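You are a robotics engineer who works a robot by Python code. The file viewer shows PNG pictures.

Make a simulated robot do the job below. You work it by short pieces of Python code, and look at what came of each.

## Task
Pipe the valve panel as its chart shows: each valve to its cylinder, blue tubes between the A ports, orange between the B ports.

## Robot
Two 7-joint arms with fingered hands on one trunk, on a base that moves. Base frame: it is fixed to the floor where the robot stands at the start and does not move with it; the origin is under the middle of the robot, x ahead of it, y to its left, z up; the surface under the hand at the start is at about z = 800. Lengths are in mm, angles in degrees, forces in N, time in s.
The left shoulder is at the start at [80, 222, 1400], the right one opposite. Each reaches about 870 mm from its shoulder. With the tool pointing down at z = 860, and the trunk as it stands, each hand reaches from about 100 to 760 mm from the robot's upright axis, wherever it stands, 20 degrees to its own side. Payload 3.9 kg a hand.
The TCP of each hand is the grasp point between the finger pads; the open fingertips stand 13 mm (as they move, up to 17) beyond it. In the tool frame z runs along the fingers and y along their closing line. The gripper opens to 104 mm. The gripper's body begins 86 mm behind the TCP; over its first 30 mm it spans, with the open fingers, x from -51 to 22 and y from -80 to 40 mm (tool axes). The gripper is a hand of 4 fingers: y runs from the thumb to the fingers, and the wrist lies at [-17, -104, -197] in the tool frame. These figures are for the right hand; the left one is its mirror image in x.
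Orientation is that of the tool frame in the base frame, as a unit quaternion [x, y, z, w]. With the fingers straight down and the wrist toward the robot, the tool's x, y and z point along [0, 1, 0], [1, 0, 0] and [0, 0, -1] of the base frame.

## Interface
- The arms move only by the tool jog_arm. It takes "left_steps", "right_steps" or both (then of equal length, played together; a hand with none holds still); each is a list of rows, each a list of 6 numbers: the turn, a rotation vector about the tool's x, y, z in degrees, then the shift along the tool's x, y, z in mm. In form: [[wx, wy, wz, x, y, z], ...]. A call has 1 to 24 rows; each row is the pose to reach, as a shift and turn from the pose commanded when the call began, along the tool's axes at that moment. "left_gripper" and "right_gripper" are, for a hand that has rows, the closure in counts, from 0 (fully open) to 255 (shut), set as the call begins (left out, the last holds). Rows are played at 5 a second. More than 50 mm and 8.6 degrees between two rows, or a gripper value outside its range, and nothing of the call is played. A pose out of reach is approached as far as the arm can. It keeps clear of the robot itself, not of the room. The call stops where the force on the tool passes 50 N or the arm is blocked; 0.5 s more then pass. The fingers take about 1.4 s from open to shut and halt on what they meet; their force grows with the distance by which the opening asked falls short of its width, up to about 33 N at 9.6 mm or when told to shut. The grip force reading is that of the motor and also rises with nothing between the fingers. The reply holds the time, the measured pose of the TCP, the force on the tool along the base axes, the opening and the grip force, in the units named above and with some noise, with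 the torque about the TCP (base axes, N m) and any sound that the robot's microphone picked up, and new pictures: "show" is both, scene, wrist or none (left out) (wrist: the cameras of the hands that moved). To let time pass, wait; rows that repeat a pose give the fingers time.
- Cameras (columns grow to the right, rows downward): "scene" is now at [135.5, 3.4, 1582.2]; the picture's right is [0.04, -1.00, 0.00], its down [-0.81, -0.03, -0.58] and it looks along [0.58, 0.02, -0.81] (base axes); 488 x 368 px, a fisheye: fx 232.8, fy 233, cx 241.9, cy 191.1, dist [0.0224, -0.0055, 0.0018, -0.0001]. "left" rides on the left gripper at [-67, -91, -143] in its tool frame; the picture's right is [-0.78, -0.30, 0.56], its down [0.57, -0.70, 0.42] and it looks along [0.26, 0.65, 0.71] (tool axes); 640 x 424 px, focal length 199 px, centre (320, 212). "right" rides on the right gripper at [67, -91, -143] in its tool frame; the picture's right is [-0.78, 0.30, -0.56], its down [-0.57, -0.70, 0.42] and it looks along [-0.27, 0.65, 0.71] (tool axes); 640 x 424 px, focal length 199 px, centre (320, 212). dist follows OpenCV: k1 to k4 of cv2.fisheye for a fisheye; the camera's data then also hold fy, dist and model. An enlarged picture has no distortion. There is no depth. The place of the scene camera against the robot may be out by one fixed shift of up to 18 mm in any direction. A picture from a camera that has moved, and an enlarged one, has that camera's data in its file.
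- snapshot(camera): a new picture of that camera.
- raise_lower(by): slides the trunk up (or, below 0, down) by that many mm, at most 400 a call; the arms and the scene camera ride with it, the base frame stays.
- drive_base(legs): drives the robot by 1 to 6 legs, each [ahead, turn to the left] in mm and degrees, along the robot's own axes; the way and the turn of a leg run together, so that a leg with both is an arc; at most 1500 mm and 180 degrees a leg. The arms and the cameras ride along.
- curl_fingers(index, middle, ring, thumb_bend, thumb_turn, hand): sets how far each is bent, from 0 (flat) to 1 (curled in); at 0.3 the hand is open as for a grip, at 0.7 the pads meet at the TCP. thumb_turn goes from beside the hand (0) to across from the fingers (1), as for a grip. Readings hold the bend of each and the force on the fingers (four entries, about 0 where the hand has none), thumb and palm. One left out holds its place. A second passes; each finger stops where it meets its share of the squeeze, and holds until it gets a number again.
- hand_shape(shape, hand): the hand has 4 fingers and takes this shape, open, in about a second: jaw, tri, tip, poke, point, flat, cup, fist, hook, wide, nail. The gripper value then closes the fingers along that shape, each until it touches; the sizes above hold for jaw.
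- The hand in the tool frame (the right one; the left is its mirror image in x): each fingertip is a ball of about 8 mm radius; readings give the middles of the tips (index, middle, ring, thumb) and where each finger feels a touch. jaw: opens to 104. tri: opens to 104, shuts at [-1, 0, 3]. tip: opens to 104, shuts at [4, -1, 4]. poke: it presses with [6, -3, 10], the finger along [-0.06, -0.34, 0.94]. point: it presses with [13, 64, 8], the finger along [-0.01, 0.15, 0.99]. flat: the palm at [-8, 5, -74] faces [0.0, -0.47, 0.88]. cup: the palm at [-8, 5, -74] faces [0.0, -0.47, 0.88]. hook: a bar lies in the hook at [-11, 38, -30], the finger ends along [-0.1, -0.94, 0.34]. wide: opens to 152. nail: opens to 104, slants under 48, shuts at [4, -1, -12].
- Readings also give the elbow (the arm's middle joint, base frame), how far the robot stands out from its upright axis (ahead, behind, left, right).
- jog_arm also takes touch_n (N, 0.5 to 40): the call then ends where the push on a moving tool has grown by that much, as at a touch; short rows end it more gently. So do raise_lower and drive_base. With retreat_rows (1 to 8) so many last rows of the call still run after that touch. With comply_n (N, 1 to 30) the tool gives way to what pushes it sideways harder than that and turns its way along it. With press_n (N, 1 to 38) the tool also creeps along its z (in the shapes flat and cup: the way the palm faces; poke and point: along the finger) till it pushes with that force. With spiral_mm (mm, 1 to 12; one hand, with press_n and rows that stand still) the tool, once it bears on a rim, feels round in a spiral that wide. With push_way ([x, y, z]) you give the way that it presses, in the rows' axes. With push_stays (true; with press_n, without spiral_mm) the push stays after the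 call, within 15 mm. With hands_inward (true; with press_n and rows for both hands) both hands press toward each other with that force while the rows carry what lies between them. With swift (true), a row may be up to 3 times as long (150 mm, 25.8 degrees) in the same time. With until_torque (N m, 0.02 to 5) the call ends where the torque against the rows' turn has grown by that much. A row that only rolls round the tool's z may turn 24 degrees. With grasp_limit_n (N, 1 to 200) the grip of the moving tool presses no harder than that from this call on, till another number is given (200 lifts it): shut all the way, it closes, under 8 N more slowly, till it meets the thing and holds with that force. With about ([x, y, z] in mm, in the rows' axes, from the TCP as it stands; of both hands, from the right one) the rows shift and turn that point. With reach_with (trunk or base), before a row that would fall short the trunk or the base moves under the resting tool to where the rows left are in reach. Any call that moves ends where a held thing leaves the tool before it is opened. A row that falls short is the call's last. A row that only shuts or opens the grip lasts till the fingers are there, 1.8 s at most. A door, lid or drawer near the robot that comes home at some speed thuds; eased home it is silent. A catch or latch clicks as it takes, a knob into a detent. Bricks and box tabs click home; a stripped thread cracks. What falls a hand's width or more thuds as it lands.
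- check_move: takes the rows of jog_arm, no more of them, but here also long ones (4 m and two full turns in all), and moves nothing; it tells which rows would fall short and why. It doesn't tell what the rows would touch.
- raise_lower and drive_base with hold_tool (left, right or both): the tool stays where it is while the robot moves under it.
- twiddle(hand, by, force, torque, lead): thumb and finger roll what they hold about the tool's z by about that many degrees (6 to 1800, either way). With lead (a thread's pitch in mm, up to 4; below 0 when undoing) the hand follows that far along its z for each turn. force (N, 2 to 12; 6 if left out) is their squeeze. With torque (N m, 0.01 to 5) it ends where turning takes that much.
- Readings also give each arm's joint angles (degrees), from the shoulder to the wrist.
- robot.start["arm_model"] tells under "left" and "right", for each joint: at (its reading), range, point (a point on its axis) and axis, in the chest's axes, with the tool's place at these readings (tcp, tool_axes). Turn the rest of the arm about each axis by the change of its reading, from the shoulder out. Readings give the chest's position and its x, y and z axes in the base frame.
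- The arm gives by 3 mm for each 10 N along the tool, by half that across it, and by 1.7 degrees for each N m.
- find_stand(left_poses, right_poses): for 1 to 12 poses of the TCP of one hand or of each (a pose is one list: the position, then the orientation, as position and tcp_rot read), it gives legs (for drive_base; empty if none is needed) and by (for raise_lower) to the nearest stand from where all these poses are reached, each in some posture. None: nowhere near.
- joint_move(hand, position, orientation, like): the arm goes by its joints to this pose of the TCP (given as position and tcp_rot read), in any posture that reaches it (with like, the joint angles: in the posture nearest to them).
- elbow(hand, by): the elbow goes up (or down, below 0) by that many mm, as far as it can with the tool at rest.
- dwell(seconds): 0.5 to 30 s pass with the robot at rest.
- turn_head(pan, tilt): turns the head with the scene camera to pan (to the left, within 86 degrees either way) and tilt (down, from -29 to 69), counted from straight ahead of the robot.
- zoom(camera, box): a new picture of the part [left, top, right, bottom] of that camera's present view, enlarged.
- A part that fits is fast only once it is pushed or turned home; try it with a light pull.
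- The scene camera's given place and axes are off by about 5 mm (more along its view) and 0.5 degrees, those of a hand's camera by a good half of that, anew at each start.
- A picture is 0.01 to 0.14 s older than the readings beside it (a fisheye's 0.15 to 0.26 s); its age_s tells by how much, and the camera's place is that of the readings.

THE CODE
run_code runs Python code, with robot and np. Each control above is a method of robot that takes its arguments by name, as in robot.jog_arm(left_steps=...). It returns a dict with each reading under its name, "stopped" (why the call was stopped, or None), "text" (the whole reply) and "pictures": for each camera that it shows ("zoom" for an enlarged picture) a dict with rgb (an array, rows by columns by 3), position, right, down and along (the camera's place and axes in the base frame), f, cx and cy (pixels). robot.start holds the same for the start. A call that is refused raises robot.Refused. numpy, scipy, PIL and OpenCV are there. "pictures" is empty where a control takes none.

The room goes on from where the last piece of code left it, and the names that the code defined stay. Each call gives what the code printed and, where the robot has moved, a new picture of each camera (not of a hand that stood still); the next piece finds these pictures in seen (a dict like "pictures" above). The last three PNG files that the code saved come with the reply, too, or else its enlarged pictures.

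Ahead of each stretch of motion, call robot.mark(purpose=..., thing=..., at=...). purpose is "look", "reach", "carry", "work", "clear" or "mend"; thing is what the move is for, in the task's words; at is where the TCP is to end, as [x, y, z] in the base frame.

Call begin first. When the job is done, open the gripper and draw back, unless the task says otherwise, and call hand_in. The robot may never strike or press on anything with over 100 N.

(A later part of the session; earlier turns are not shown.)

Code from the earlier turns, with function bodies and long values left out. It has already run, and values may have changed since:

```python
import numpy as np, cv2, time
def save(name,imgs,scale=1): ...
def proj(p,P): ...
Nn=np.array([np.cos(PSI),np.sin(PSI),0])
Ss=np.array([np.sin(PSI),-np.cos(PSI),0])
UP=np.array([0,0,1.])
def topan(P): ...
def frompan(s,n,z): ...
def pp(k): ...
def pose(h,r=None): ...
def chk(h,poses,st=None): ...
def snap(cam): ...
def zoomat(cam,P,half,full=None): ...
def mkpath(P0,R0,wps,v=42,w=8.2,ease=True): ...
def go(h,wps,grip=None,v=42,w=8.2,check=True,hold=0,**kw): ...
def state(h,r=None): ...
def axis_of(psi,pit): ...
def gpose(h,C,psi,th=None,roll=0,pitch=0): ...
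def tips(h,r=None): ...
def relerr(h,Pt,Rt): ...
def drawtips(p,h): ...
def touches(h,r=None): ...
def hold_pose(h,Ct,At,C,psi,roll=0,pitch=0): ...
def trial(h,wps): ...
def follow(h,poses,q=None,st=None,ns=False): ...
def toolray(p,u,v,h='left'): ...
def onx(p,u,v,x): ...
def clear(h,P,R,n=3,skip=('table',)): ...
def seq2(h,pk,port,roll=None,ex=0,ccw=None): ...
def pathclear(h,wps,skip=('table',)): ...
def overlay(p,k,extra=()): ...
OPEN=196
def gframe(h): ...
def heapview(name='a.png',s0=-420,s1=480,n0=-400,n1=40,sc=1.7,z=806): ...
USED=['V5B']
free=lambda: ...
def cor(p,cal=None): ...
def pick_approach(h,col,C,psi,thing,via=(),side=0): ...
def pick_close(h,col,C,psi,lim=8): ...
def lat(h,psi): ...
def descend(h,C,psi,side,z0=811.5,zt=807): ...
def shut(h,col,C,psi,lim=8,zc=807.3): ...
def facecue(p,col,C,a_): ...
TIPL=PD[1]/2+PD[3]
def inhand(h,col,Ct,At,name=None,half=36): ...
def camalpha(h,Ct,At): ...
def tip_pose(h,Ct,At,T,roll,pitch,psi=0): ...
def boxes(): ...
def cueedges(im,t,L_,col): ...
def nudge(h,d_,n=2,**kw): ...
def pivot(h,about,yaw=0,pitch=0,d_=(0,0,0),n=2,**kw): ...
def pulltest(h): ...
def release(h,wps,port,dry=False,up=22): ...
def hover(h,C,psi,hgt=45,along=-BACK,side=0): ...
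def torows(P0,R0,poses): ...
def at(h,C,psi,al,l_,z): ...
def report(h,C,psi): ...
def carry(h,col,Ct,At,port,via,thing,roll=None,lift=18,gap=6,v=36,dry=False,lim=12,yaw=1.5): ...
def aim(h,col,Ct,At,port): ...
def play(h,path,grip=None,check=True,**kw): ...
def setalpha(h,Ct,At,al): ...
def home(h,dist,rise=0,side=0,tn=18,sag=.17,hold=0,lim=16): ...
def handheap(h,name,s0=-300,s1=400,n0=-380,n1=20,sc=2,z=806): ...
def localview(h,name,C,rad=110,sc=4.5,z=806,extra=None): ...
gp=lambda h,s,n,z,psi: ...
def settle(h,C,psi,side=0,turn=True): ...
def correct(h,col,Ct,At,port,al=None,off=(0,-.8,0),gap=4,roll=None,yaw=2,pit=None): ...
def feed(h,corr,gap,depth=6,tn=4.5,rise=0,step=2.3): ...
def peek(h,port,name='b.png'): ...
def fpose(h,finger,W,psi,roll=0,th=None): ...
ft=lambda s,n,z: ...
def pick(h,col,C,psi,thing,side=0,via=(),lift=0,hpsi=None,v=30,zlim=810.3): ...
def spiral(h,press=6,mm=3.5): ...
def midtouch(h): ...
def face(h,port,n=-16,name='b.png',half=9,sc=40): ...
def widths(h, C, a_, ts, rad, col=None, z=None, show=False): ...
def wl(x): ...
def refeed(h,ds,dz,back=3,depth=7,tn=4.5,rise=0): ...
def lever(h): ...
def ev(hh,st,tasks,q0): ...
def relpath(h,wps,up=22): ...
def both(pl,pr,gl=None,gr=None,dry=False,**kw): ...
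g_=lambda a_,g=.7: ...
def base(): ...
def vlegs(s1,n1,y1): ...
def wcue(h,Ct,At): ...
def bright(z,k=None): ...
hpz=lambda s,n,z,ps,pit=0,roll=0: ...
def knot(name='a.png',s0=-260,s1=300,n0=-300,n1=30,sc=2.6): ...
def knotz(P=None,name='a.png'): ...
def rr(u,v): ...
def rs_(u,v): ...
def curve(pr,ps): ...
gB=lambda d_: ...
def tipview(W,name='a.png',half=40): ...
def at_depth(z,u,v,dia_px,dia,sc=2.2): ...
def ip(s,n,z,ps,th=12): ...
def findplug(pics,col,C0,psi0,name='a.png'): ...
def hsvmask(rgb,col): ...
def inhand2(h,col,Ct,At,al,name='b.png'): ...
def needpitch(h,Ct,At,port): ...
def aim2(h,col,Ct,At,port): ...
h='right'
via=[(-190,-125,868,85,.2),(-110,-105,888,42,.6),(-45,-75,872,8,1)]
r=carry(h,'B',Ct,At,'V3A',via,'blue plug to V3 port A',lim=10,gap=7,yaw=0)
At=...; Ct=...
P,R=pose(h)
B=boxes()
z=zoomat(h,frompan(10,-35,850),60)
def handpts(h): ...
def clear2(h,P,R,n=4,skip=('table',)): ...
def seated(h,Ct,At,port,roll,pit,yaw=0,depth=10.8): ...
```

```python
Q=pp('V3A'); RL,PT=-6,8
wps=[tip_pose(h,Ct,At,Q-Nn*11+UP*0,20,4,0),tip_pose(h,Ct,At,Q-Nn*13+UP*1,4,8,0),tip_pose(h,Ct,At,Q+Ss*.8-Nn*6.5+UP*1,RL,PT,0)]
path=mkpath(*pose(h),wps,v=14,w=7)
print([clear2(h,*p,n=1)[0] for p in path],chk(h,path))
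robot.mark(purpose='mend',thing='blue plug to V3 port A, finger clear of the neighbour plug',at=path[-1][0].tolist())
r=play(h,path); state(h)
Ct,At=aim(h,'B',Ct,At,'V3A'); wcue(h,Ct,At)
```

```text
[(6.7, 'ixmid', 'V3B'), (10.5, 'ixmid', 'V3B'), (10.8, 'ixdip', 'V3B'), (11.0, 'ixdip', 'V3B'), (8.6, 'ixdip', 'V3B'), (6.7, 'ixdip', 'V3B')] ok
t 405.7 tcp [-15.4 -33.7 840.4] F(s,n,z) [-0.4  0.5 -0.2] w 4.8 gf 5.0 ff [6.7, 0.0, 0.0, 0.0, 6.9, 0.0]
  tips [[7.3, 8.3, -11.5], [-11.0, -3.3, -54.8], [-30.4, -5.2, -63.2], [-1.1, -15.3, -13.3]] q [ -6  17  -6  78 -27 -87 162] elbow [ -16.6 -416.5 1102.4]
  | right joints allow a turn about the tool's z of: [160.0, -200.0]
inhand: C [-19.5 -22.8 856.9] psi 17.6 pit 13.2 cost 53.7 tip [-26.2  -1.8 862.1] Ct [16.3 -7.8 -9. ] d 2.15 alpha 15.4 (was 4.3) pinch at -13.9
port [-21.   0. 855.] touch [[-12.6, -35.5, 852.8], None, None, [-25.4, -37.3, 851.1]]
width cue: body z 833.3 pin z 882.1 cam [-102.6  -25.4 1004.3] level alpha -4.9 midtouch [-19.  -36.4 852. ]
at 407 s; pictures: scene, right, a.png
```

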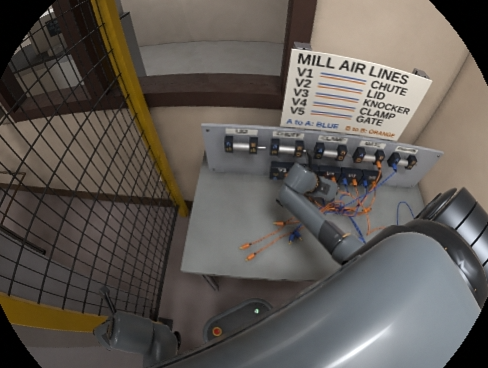

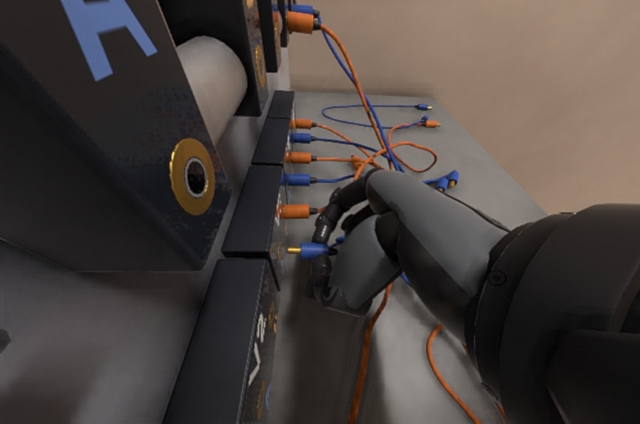

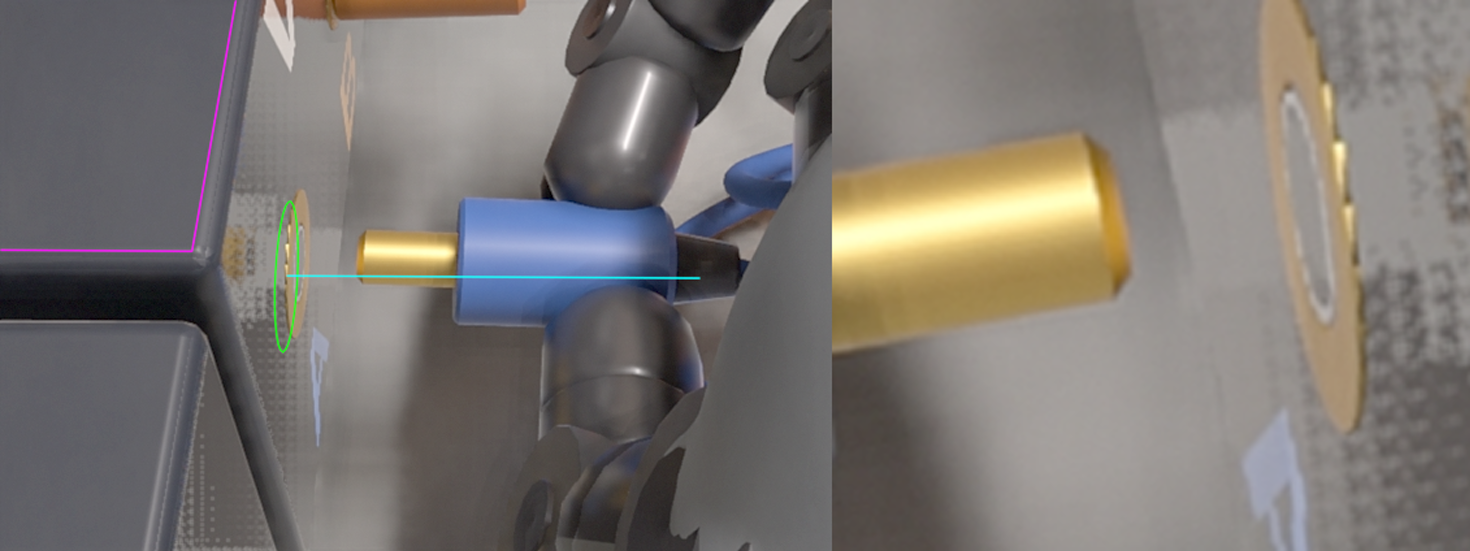

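```python
P,R=pose(h); Ct0=np.array([10.5,-4.4,-9.3]); At0=R.T@axis_of(1,8)
Ct,At=inhand2(h,'B',Ct0,At0,4.4)
print(Ct,At, 'cam alpha',camalpha(h,Ct,At))
print(robot.start['arm_model']['right'] if False else [ (j['range']) for j in robot.start['arm_model']['right']['joints']] if 'joints' in robot.start['arm_model']['right'] else robot.start['arm_model']['right'].keys())
```

```text
C [-19.  -22.4 854.3] psi 12.7 pit 3.6 cost 52.6 tip [-24.   -0.3 855.7] pinch at -13.8
[15.4 -7.4 -6.4] [ 0.7 -0.5  0.4] cam alpha 3.717097387018008
dict_keys(['at', 'range', 'point', 'axis', 'slides', 'tcp', 'tool_axes'])
at 407 s; pictures: b.png
```

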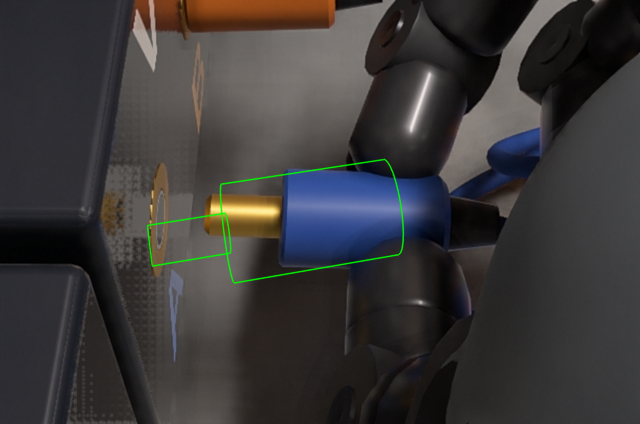

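```python
Ct,At=Ct0,At0
print(robot.start['arm_model']['right']['range'])
robot.mark(purpose='work',thing='push blue plug into V3 port A',at=(pose(h)[0]+Nn*17).tolist())
d=feed(h,(-.4,-.1),6.5,depth=7,rise=4)
print(d); peek(h,'V3A','a.png'); lever(h)
```

```text
[[-66.0, 170.0], [-23.0, 147.0], [-147.0, 147.0], [2.0, 144.0], [-164.0, 164.0], [-115.0, 115.0], [-172.0, 172.0]]
STOPPED: stopped in row 6 (right hand): the force on the tool changed by as much as was asked; the commanded pose now lies on the row's line, as far along as the tool got
t 408.3 tcp [-15.7 -26.9 843.3] F(s,n,z) [ 0.7 -1.8  0. ] w 4.2 gf 8.1 ff [9.2, 0.0, 0.0, 0.0, 9.2, 0.1]
  tips [[7.3, 8.3, -11.5], [-11.7, -2.0, -57.3], [-30.3, -5.9, -64.4], [-1.1, -15.3, -13.3]] q [ -5  17  -6  77 -26 -87 162] elbow [ -16.6 -413.2 1103.9]
  | right joints allow a turn about the tool's z of: [150.0, -190.0]
  | stopped in row 6 (right hand): the force on the tool changed by as much as was asked; the commanded pose now lies on the row's line, as far along as the tool got
moved [-0.3  6.8  2.9] [[-12.7, -28.3, 854.7], None, None, [-26.2, -28.5, 853.2]]
0.2954349734605941
cam [-104.1  -20.8 1003.8]
F [ 0.7 -1.8  0. ] T [0.04, 0.0, 0.01] acts at (ds,dz) from tcp -6.0 25.0
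at 408 s; pictures: scene, right, a.png
```

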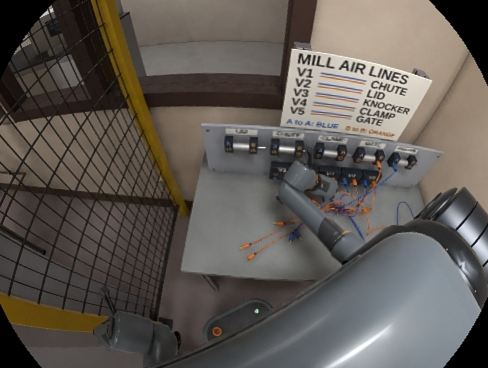

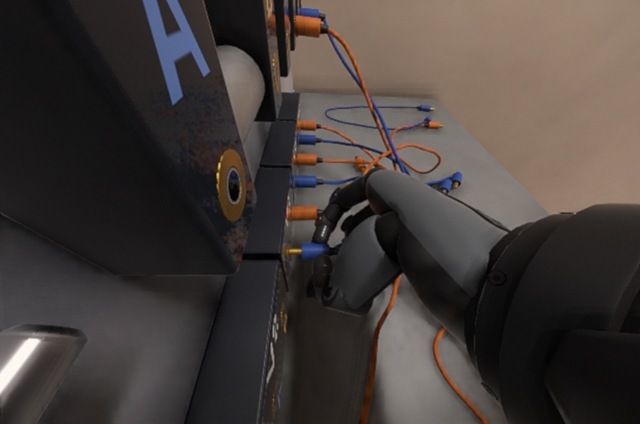

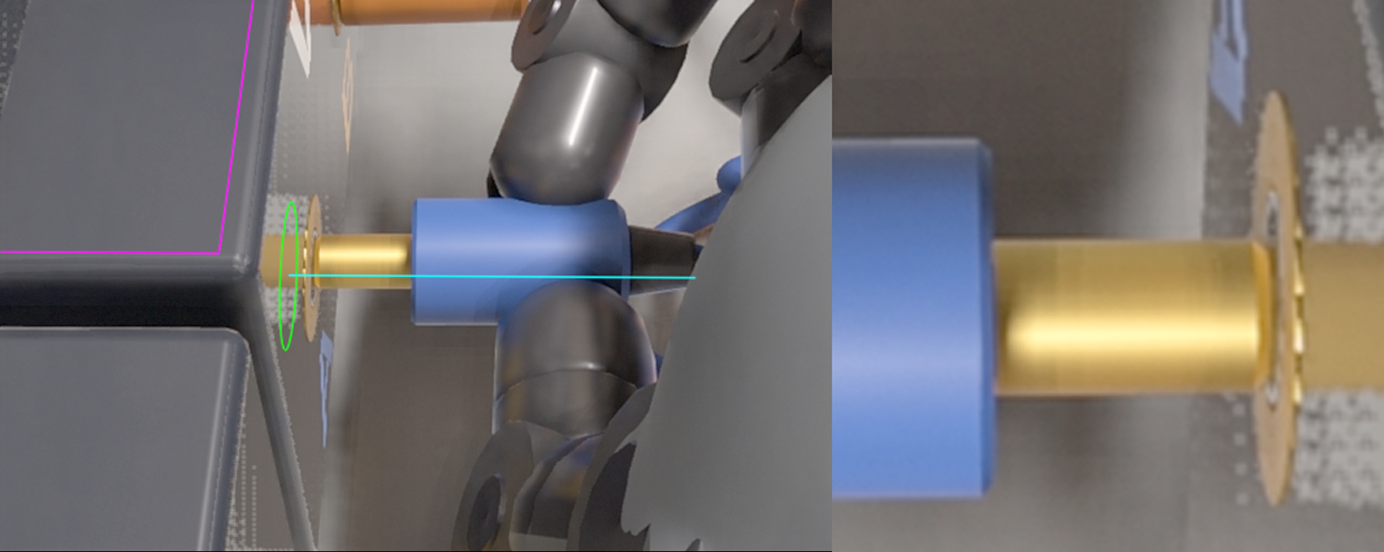

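```python
zs=zoomat('scene',pp('V3A'),14); fl=snap('left'); print(proj(cor(fl),pp('V3A')),topan(fl['position']))
zl=zoomat('left',pp('V3A'),20,fl)
save('a.png',[g_(zs['rgb'],.7),g_(zl['rgb'],.7)],1.4)
face(h,'V3A',n=-3,name='b.png',half=9,sc=50)
```

```text
[ 115.7 -400. ] [-565.5 -508.2 1105.9]
cam [-103.1  -19.4 1006.5] level alpha at n -3 -5.4
at 408 s; pictures: a.png, b.png
```

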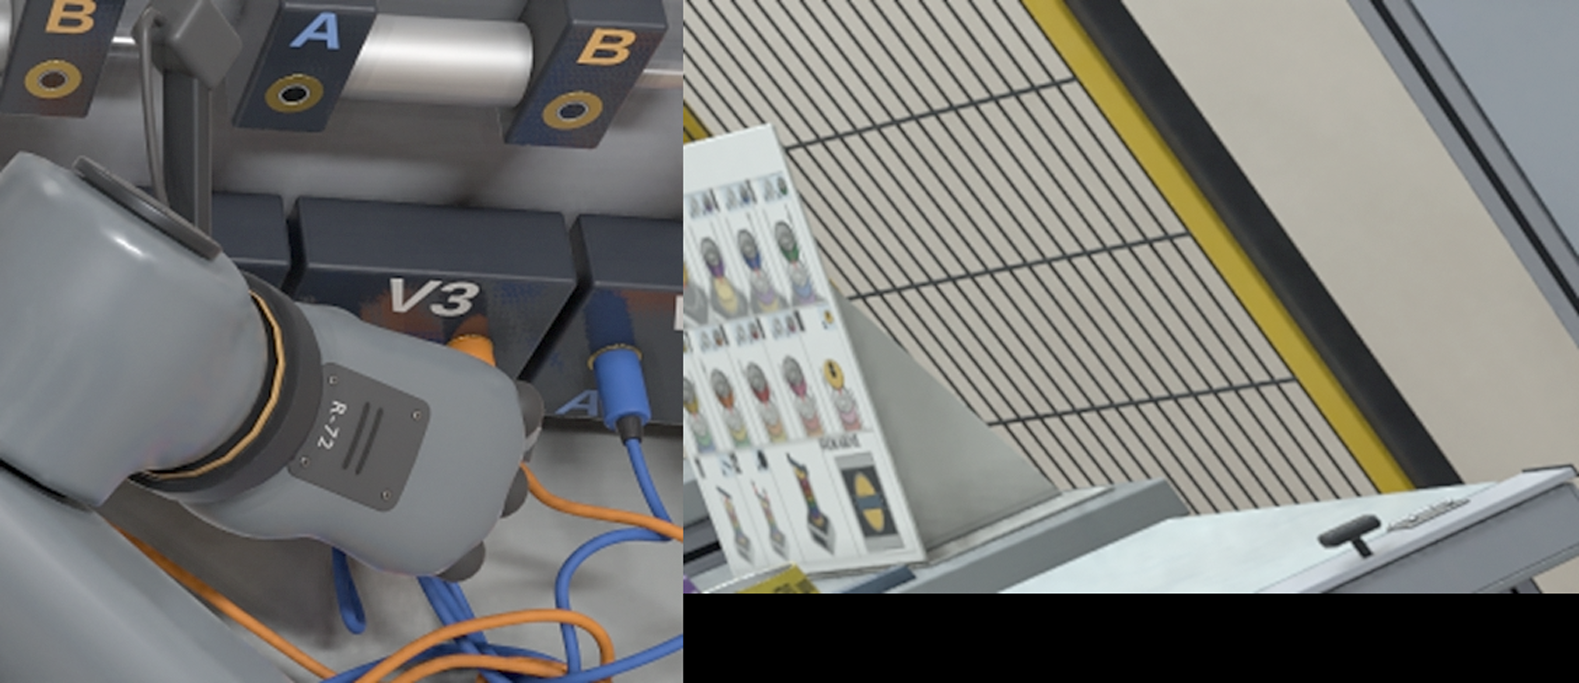

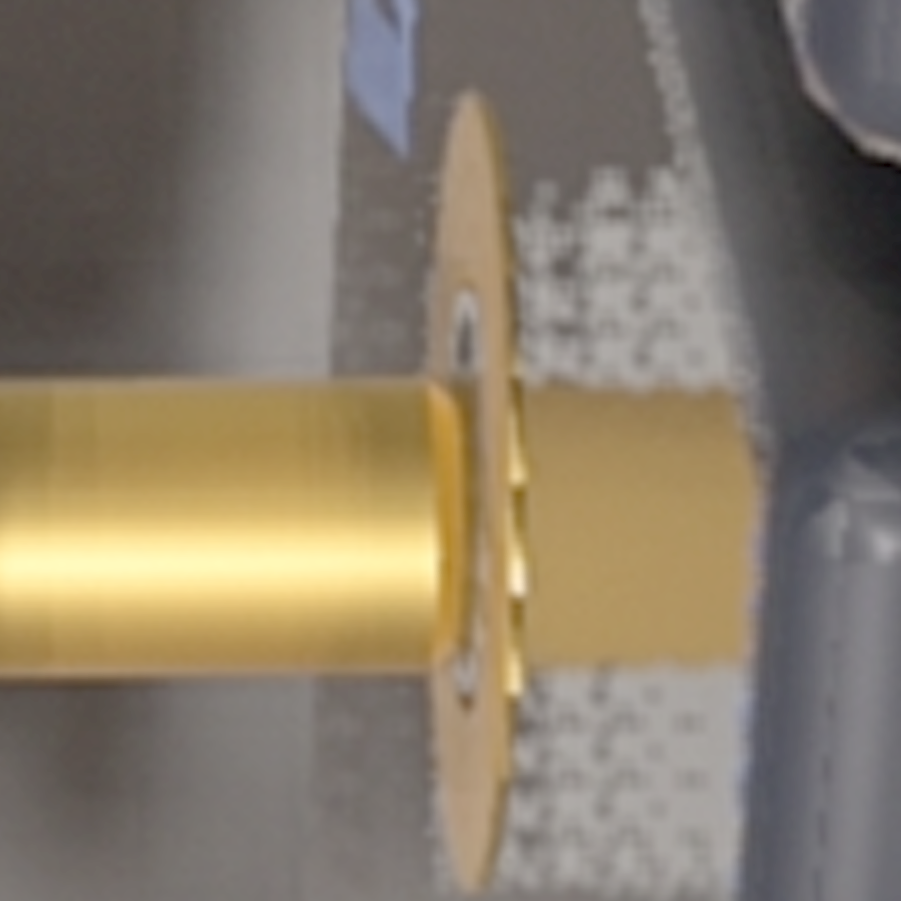

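```python
d=refeed(h,-1.1,.7,rise=1.2)
print(d); peek(h,'V3A','a.png'); lever(h); face(h,'V3A',n=-3,name='b.png',half=9,sc=50)
```

```text
STOPPED: stopped in row 7 (right hand): the force on the tool changed by as much as was asked; the commanded pose now lies on the row's line, as far along as the tool got
t 410.5 tcp [-17.6 -21.9 846.3] F(s,n,z) [-0.3  0.3 -0.2] w 3.8 gf 10.1 ff [10.6, 0.0, 0.0, 0.0, 10.2, 0.0]
  tips [[8.2, 6.6, -11.6], [-11.0, -3.4, -57.9], [-30.3, -5.9, -64.4], [-1.9, -15.9, -12.8]] q [ -4  17  -5  77 -26 -87 161] elbow [ -21.6 -409.6 1099.2]
  | right joints allow a turn about the tool's z of: [150.0, -190.0]
  | stopped in row 7 (right hand): the force on the tool changed by as much as was asked; the commanded pose now lies on the row's line, as far along as the tool got
moved [-1.9  5.   3. ] [[-14.7, -22.3, 857.3], None, None, [-27.5, -22.5, 854.7]]
5.044775777859137
cam [-106.   -15.7 1006.8]
F [-0.3  0.3 -0.2] T [0.0, 0.01, -0.04] acts at (ds,dz) from tcp -120.0 -11.0
cam [-104.1  -12.9 1007.9] level alpha at n -3 -3.2
at 410 s; pictures: scene, right, a.png, b.png
```

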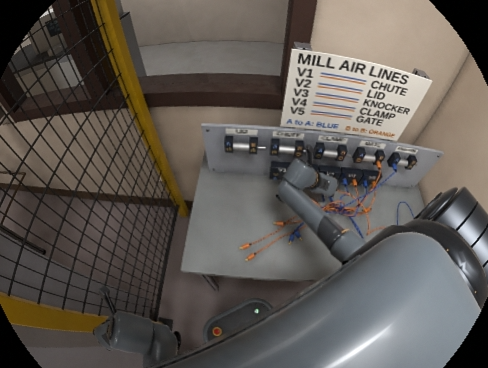

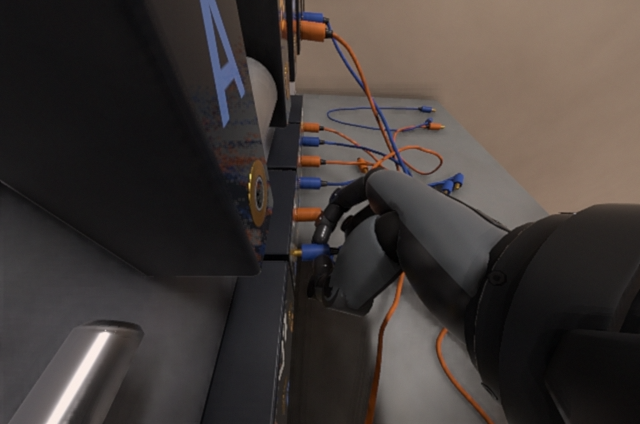

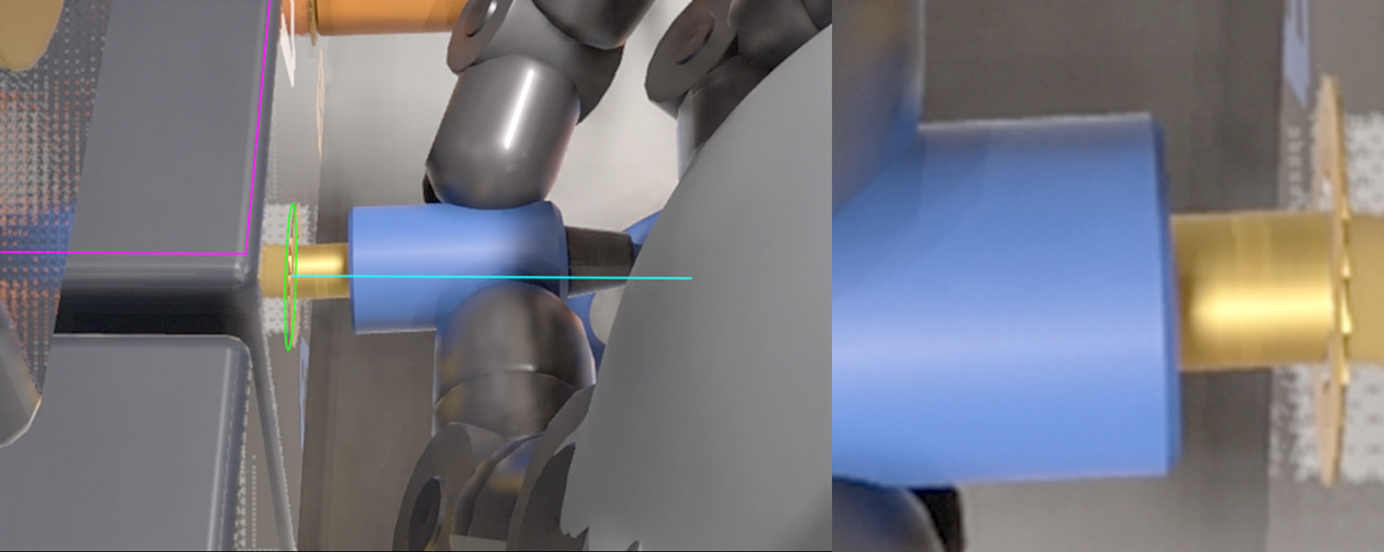

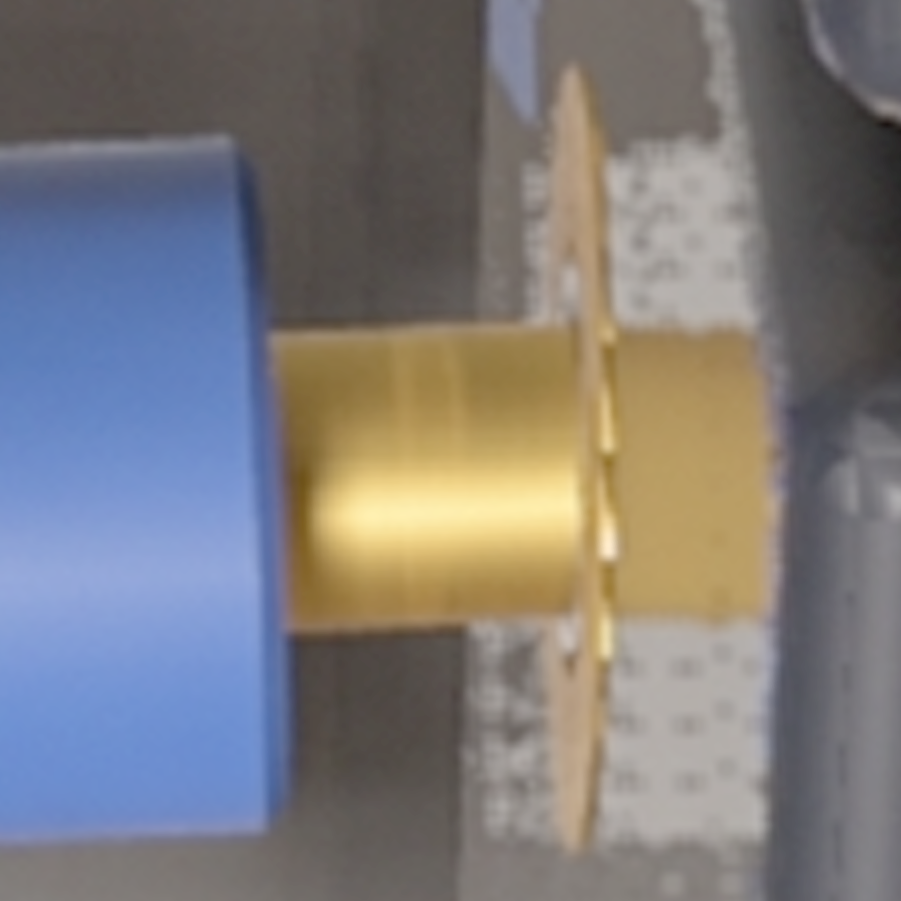

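```python
ok=home(h,15.5,rise=-.4,side=-.6,tn=17,sag=.08,lim=18)
lever(h)
if ok:
    print('holds',pulltest(h))
peek(h,'V3A','a.png')
```

```text
t 412.3 tcp [-16.3 -15.6 845. ] F(s,n,z) [ -0.9 -15.3  -1.7] w 3.6 gf 18.1 ff [16.8, 0.0, 0.0, 0.1, 20.1, 0.0]
  tips [[7.9, 6.7, -11.9], [-11.0, -3.4, -57.9], [-30.3, -5.9, -64.4], [-5.4, -11.9, -13.9]] q [ -3  18  -5  74 -26 -87 161] elbow [ -22.  -398.7 1103.5]
  | right joints allow a turn about the tool's z of: [150.0, -190.0]
moved [ 1.3  6.3 -1.3] turn [-0.3 -0.1 -0.3] [[-13.6, -18.3, 854.3], None, None, [-25.5, -20.6, 852.3]]
F [ -0.9 -15.3  -1.7] T [0.09, -0.01, 0.02] acts at (ds,dz) from tcp -1.0 6.0
cam [-104.8   -8.2 1005.4]
at 412 s; pictures: scene, right, a.png
```

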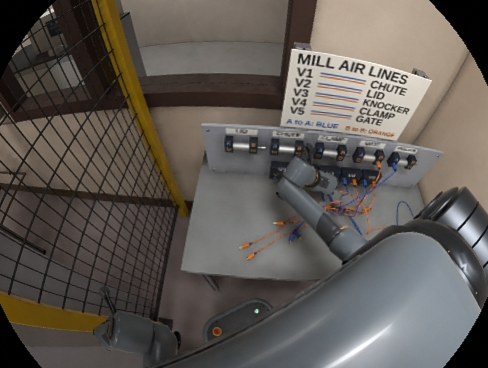

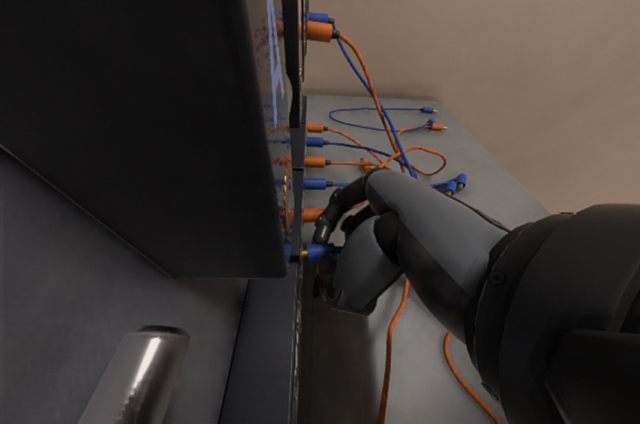

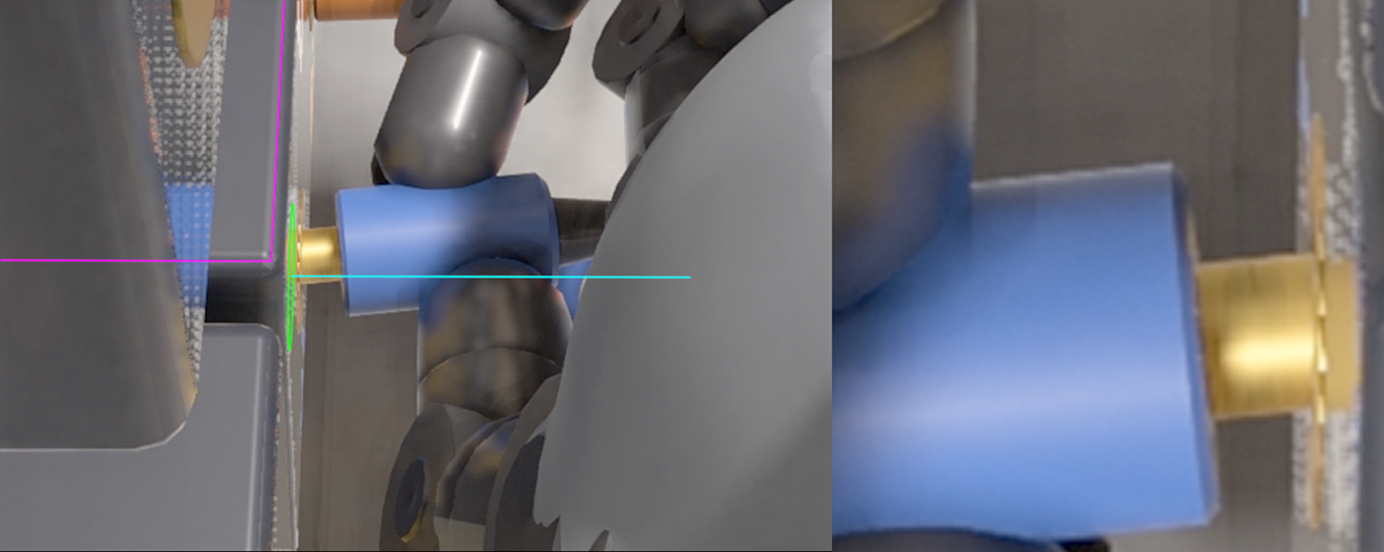

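```python
r=nudge(h,(-3.0,.8,.8),n=2); lever(h); peek(h,'V3A','a.png')
```

```text
t 412.9 tcp [-16.8 -15.3 846.3] F(s,n,z) [  2.7 -15.6  -1.4] w 3.3 gf 17.6 ff [20.0, 0.0, 0.0, 0.0, 20.0, 0.1]
  tips [[7.8, 7.8, -10.6], [-11.0, -3.4, -57.9], [-30.3, -5.9, -64.4], [-5.4, -11.9, -13.9]] q [ -3  18  -5  74 -26 -87 161] elbow [ -21.1 -398.6 1105.1]
  | right joints allow a turn about the tool's z of: [150.0, -190.0]
moved [-0.5  0.3  1.3] [[-13.6, -16.1, 855.4], None, None, [-26.1, -21.4, 854.6]]
F [  2.7 -15.6  -1.4] T [0.17, 0.04, -0.02] acts at (ds,dz) from tcp 1.0 11.0
cam [-105.4   -8.2 1006.6]
at 413 s; pictures: scene, a.png
```

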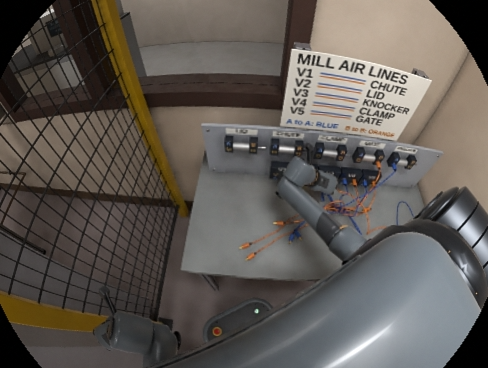

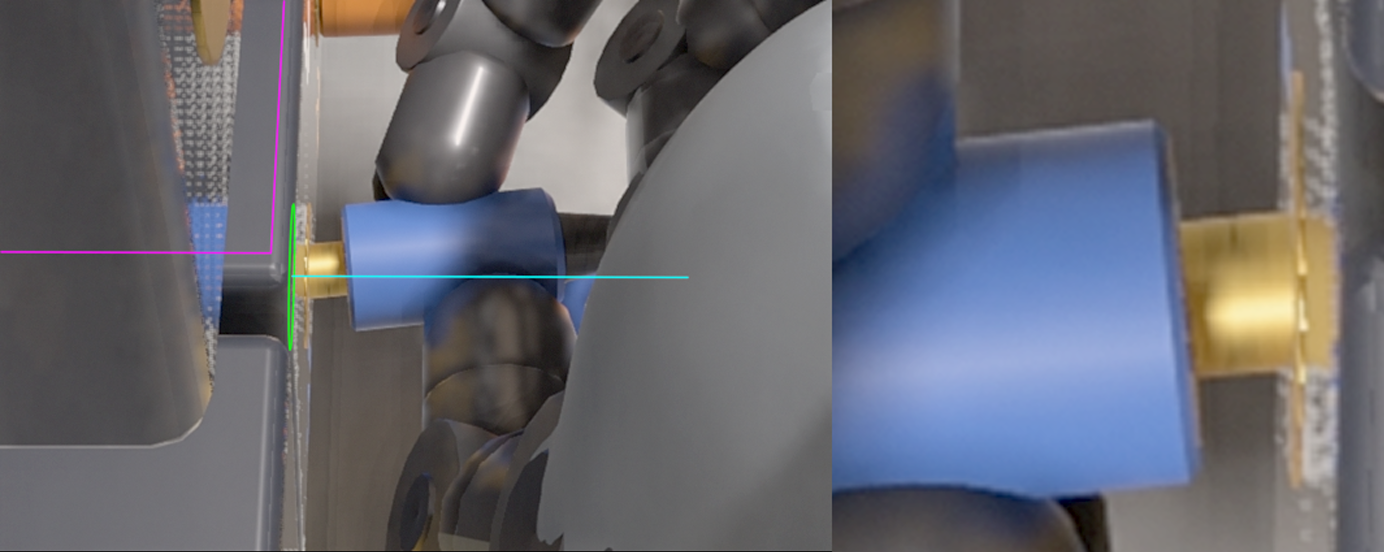

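```python
r=pivot(h,midtouch(h),yaw=-10,pitch=4,d_=(0.3,-7,0),n=3); lever(h); peek(h,'V3A','a.png'); print(clear2(h,*pose(h)))
```

```text
t 414.0 tcp [-19.1 -14.4 846.8] F(s,n,z) [ 1.  -2.7 -4.6] w 2.2 gf 18.1 ff [18.7, 0.1, 0.0, 0.1, 20.2, 0.0]
  tips [[7.8, 7.8, -10.6], [-11.0, -3.4, -57.9], [-30.3, -5.9, -64.4], [-5.4, -11.9, -13.9]] q [  1  15  -3  70 -28 -90 170] elbow [ -44.7 -392.9 1101.9]
  | right joints allow a turn about the tool's z of: [150.0, -210.0]
moved [-2.2  0.9  0.5] [[-16.1, -17.3, 856.3], None, None, [-28.6, -18.1, 854.0]]
F [ 1.  -2.7 -4.6] T [-0.01, 0.0, 0.02] acts at (ds,dz) from tcp -8.0 -4.0
cam [-106.8   -4.1 1007.4]
[(-4.3, 'thip', 'valves'), (2.1, 'cam', 'CHB'), (3.4, 'thmid', 'valves'), (4.7, 'ixdip', 'V3B')]
at 414 s; pictures: scene, right, a.png
```

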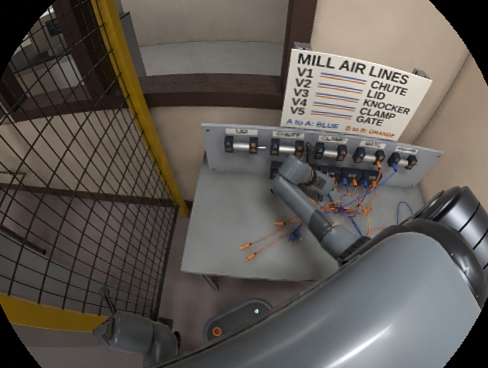

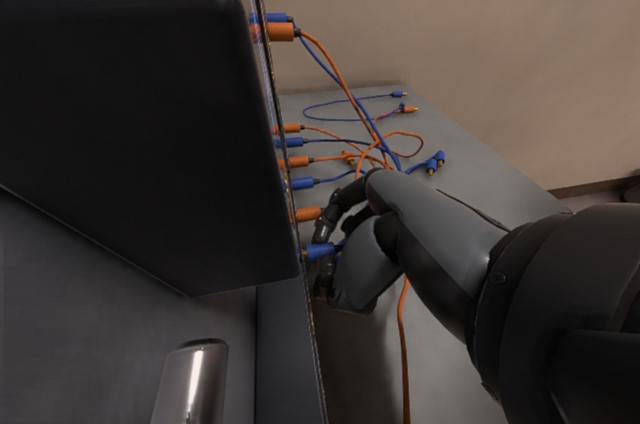

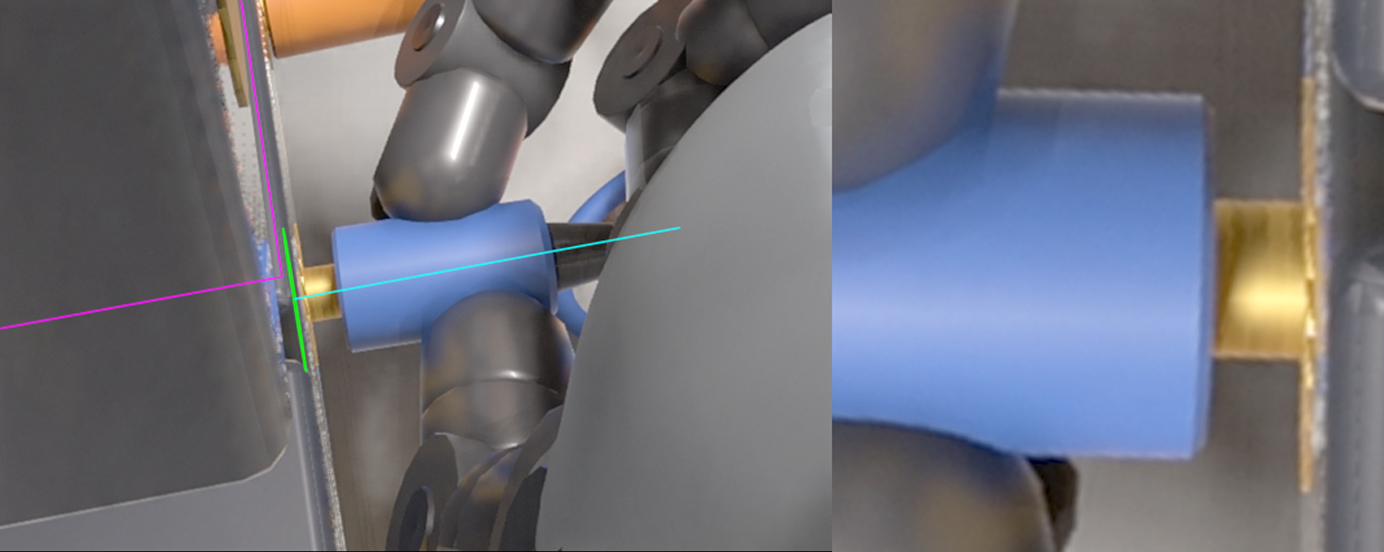

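```python
ok=home(h,12,rise=-1.6,side=0,tn=15,sag=.08,lim=18)
lever(h)
if ok:
    print('holds',pulltest(h))
peek(h,'V3A','a.png')
```

```text
t 415.4 tcp [-18.3  -9.9 846.3] F(s,n,z) [ -0.4 -17.3  -2.8] w 2.4 gf 17.7 ff [19.1, 0.0, 0.0, 0.1, 20.3, 0.0]
  tips [[8.0, 7.7, -11.6], [-11.0, -3.4, -57.9], [-30.3, -5.9, -64.4], [-5.8, -11.2, -13.9]] q [  2  15  -3  68 -28 -90 170] elbow [ -45.1 -385.8 1102.3]
  | right joints allow a turn about the tool's z of: [150.0, -210.0]
  | heard: snap
moved [ 0.7  4.6 -0.5] turn [-0.1  0.  -0.3] [[-16.3, -13.3, 855.9], None, None, [-27.0, -14.3, 853.1]]
F [ -0.4 -17.3  -2.8] T [0.12, -0.03, 0.03] acts at (ds,dz) from tcp -2.0 7.0
pull: F [ 2.   1.9 -2.6] moved [-0.5 -0.8  1.2] []
holds True
cam [-106.7   -0.6 1008.1]
at 416 s; pictures: scene, right, a.png
```

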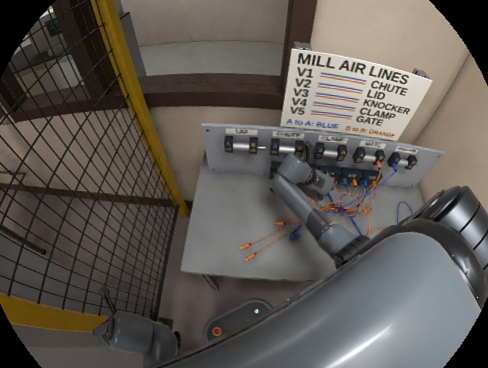

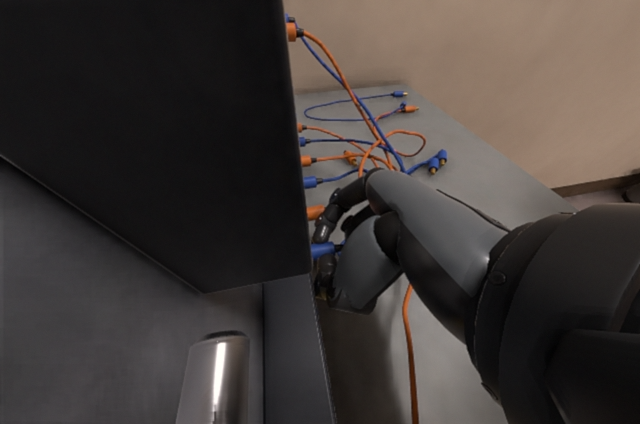

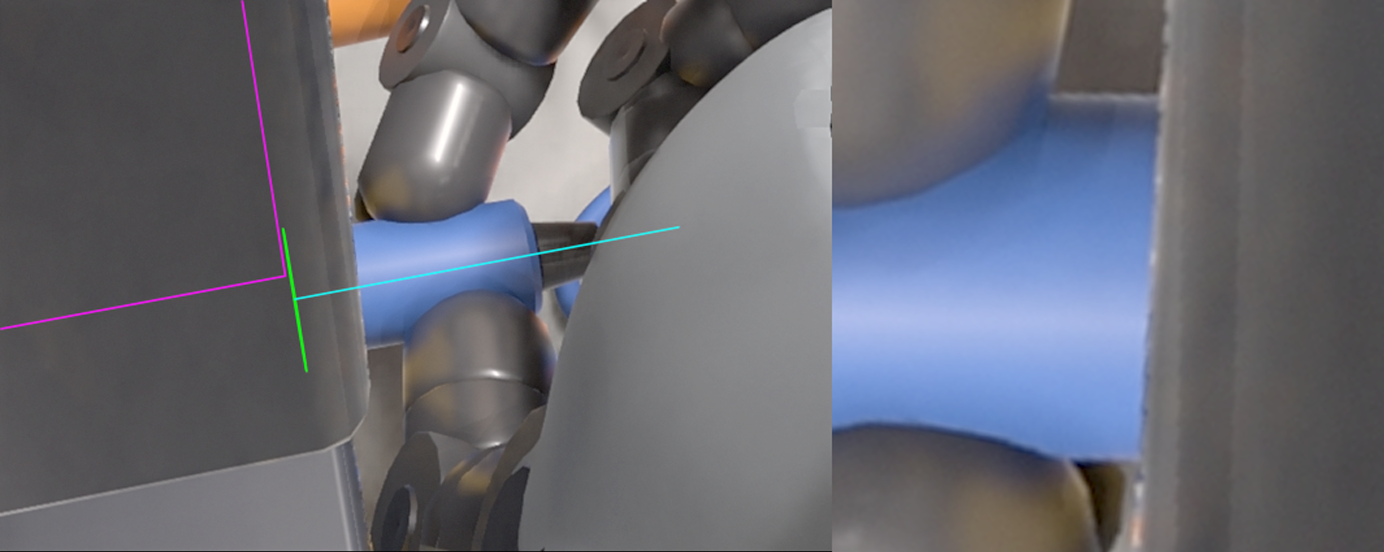

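```python
USED.append('V3A')
P,R=pose(h)
wps=[(P+UP*12-Nn*12,R),(P+UP*28-Nn*45,R),gp(h,-60,-130,925,35),gp(h,-110,-190,915,110)]
path=[(P,R)]+mkpath(P,R,wps)
print([clear2(h,*p,n=1)[0] for p in path[:6]],chk(h,path),len(path))
robot.mark(purpose='clear',thing='plug in V3 A',at=wps[-1][0].tolist())
r=play(h,path,grip=207,check=False); state(h)
heapview('a.png',-340,260,-340,30,2.4)
localview(h,'b.png',frompan(-130,-190,806))
```

```text
[(-8.0, 'thip', 'valves'), (10.2, 'thip', 'valves'), (41.8, 'thip', 'V3A'), (61.0, 'thip', 'V3A'), (77.8, 'ixdip', 'V3A'), (86.2, 'ixdip', 'V3A')] ok 19
t 421.0 tcp [-112.1 -192.6  900.7] F(s,n,z) [ 0.1 -0.6  0.2] w 21.8 gf 0.1 ff [0.0, 0.1, 0.0, 0.0, 0.1, 0.1]
  tips [[8.9, 17.3, -11.9], [-10.7, -3.9, -45.2], [-30.1, -6.9, -53.7], [-0.3, -19.0, -12.7]] q [-48  60 -16 118 -15 -19 104] elbow [ 196.7 -467.  1287.2]
  | right joints allow a turn about the tool's z of: [130.0, -330.0]
at 421 s; pictures: scene, right, a.png, b.png
```

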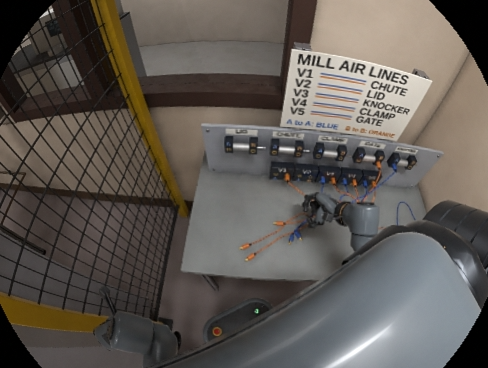

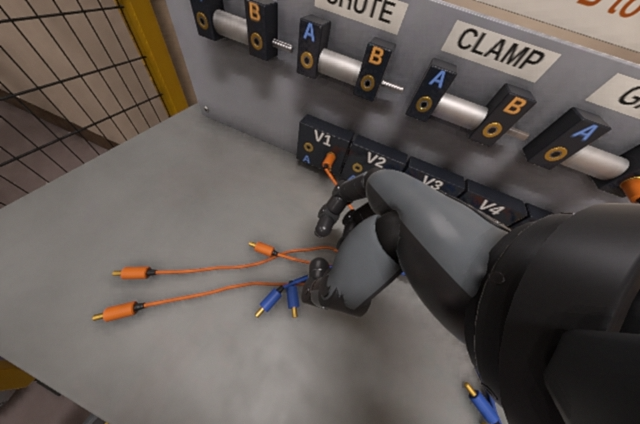

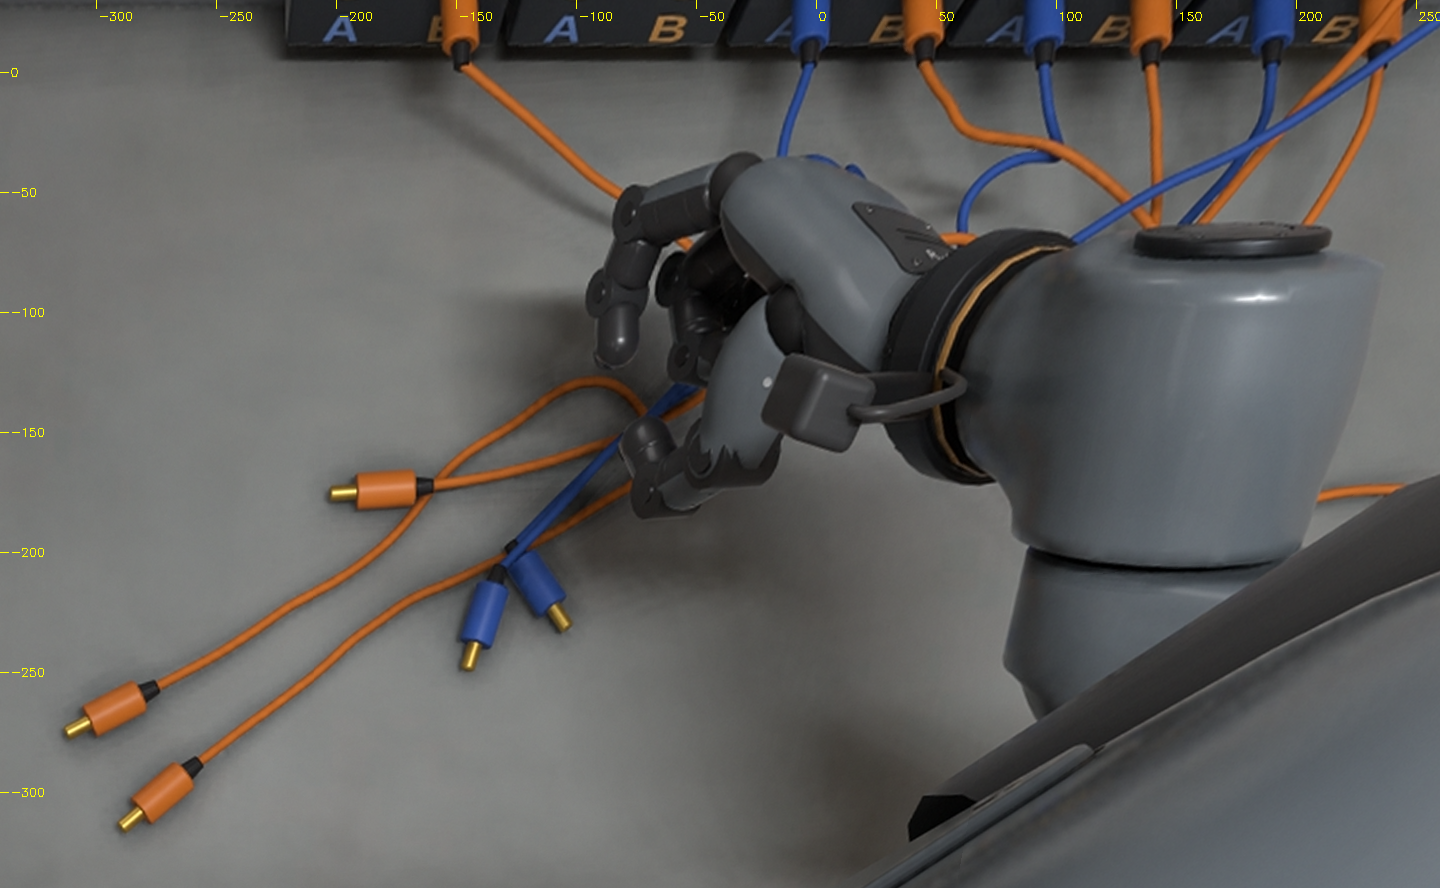

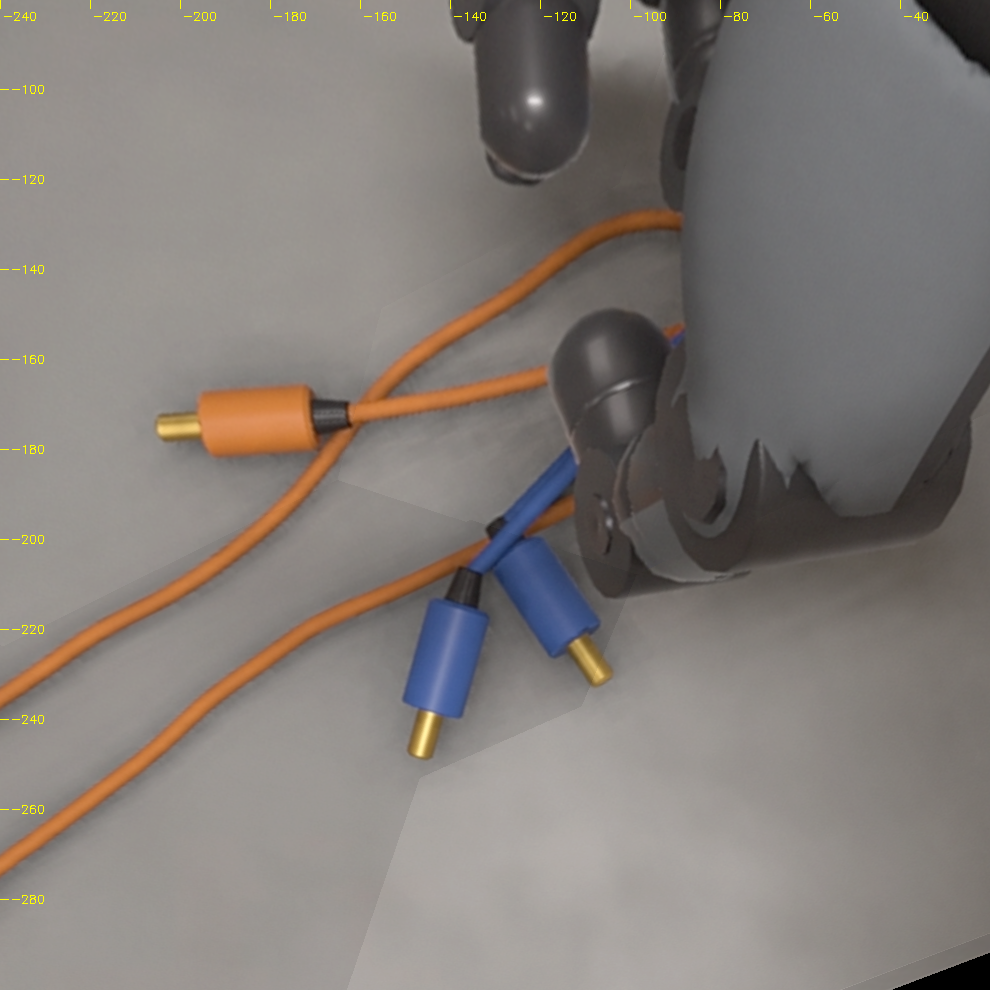

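```python
fl=snap(h)
C,psi=findplug([zoomat(h,frompan(-141,-226,807),30,fl)],'B',frompan(-141,-226,807),166)
robot.mark(purpose='reach',thing='blue plug for V1 port A',at=C.tolist())
wps=[at(h,C,140,2,-6,860),at(h,C,150,1,0,836),at(h,C,150,1,1,824)]
r=go(h,wps,grip=OPEN,v=32); state(h)
C,psi=findplug([zoomat(h,C,40)],'B',C,psi); report(h,C,psi)
def tipmarks(im,f,sc):
    P,R=pose(h)
    for t in tips(h)[[0,3]]: cv2.circle(im,f(t),int(8*sc),(0,255,0),1)
    for k,(p,r_) in handpts(h).items():
        if k in('thip','ixdip','ixmid','ring'): cv2.circle(im,f(P+R@p),int(r_*sc),(255,255,0),1)
_=localview(h,'b.png',C,rad=80,sc=6,extra=tipmarks)
```

```text
Traceback (most recent call last):
  File "code218", line 3, in <module>
    C,psi=findplug([zoomat(h,frompan(-141,-226,807),30,fl)],'B',frompan(-141,-226,807),166)
          ~~~~~~~~^^^^^^^^^^^^^^^^^^^^^^^^^^^^^^^^^^^^^^^^^^^^^^^^^^^^^^^^^^^^^^^^^^^^^^^^^
  File "code179", line 10, in findplug
    x=fitplug(pics,col,best[1][0],best[1][1],name=name); ps=(x[1]-psi0+180)%360-180+psi0
                       ~~~~^^^
TypeError: 'NoneType' object is not subscriptable
at 421 s; pictures: 1666_zoom.png
```

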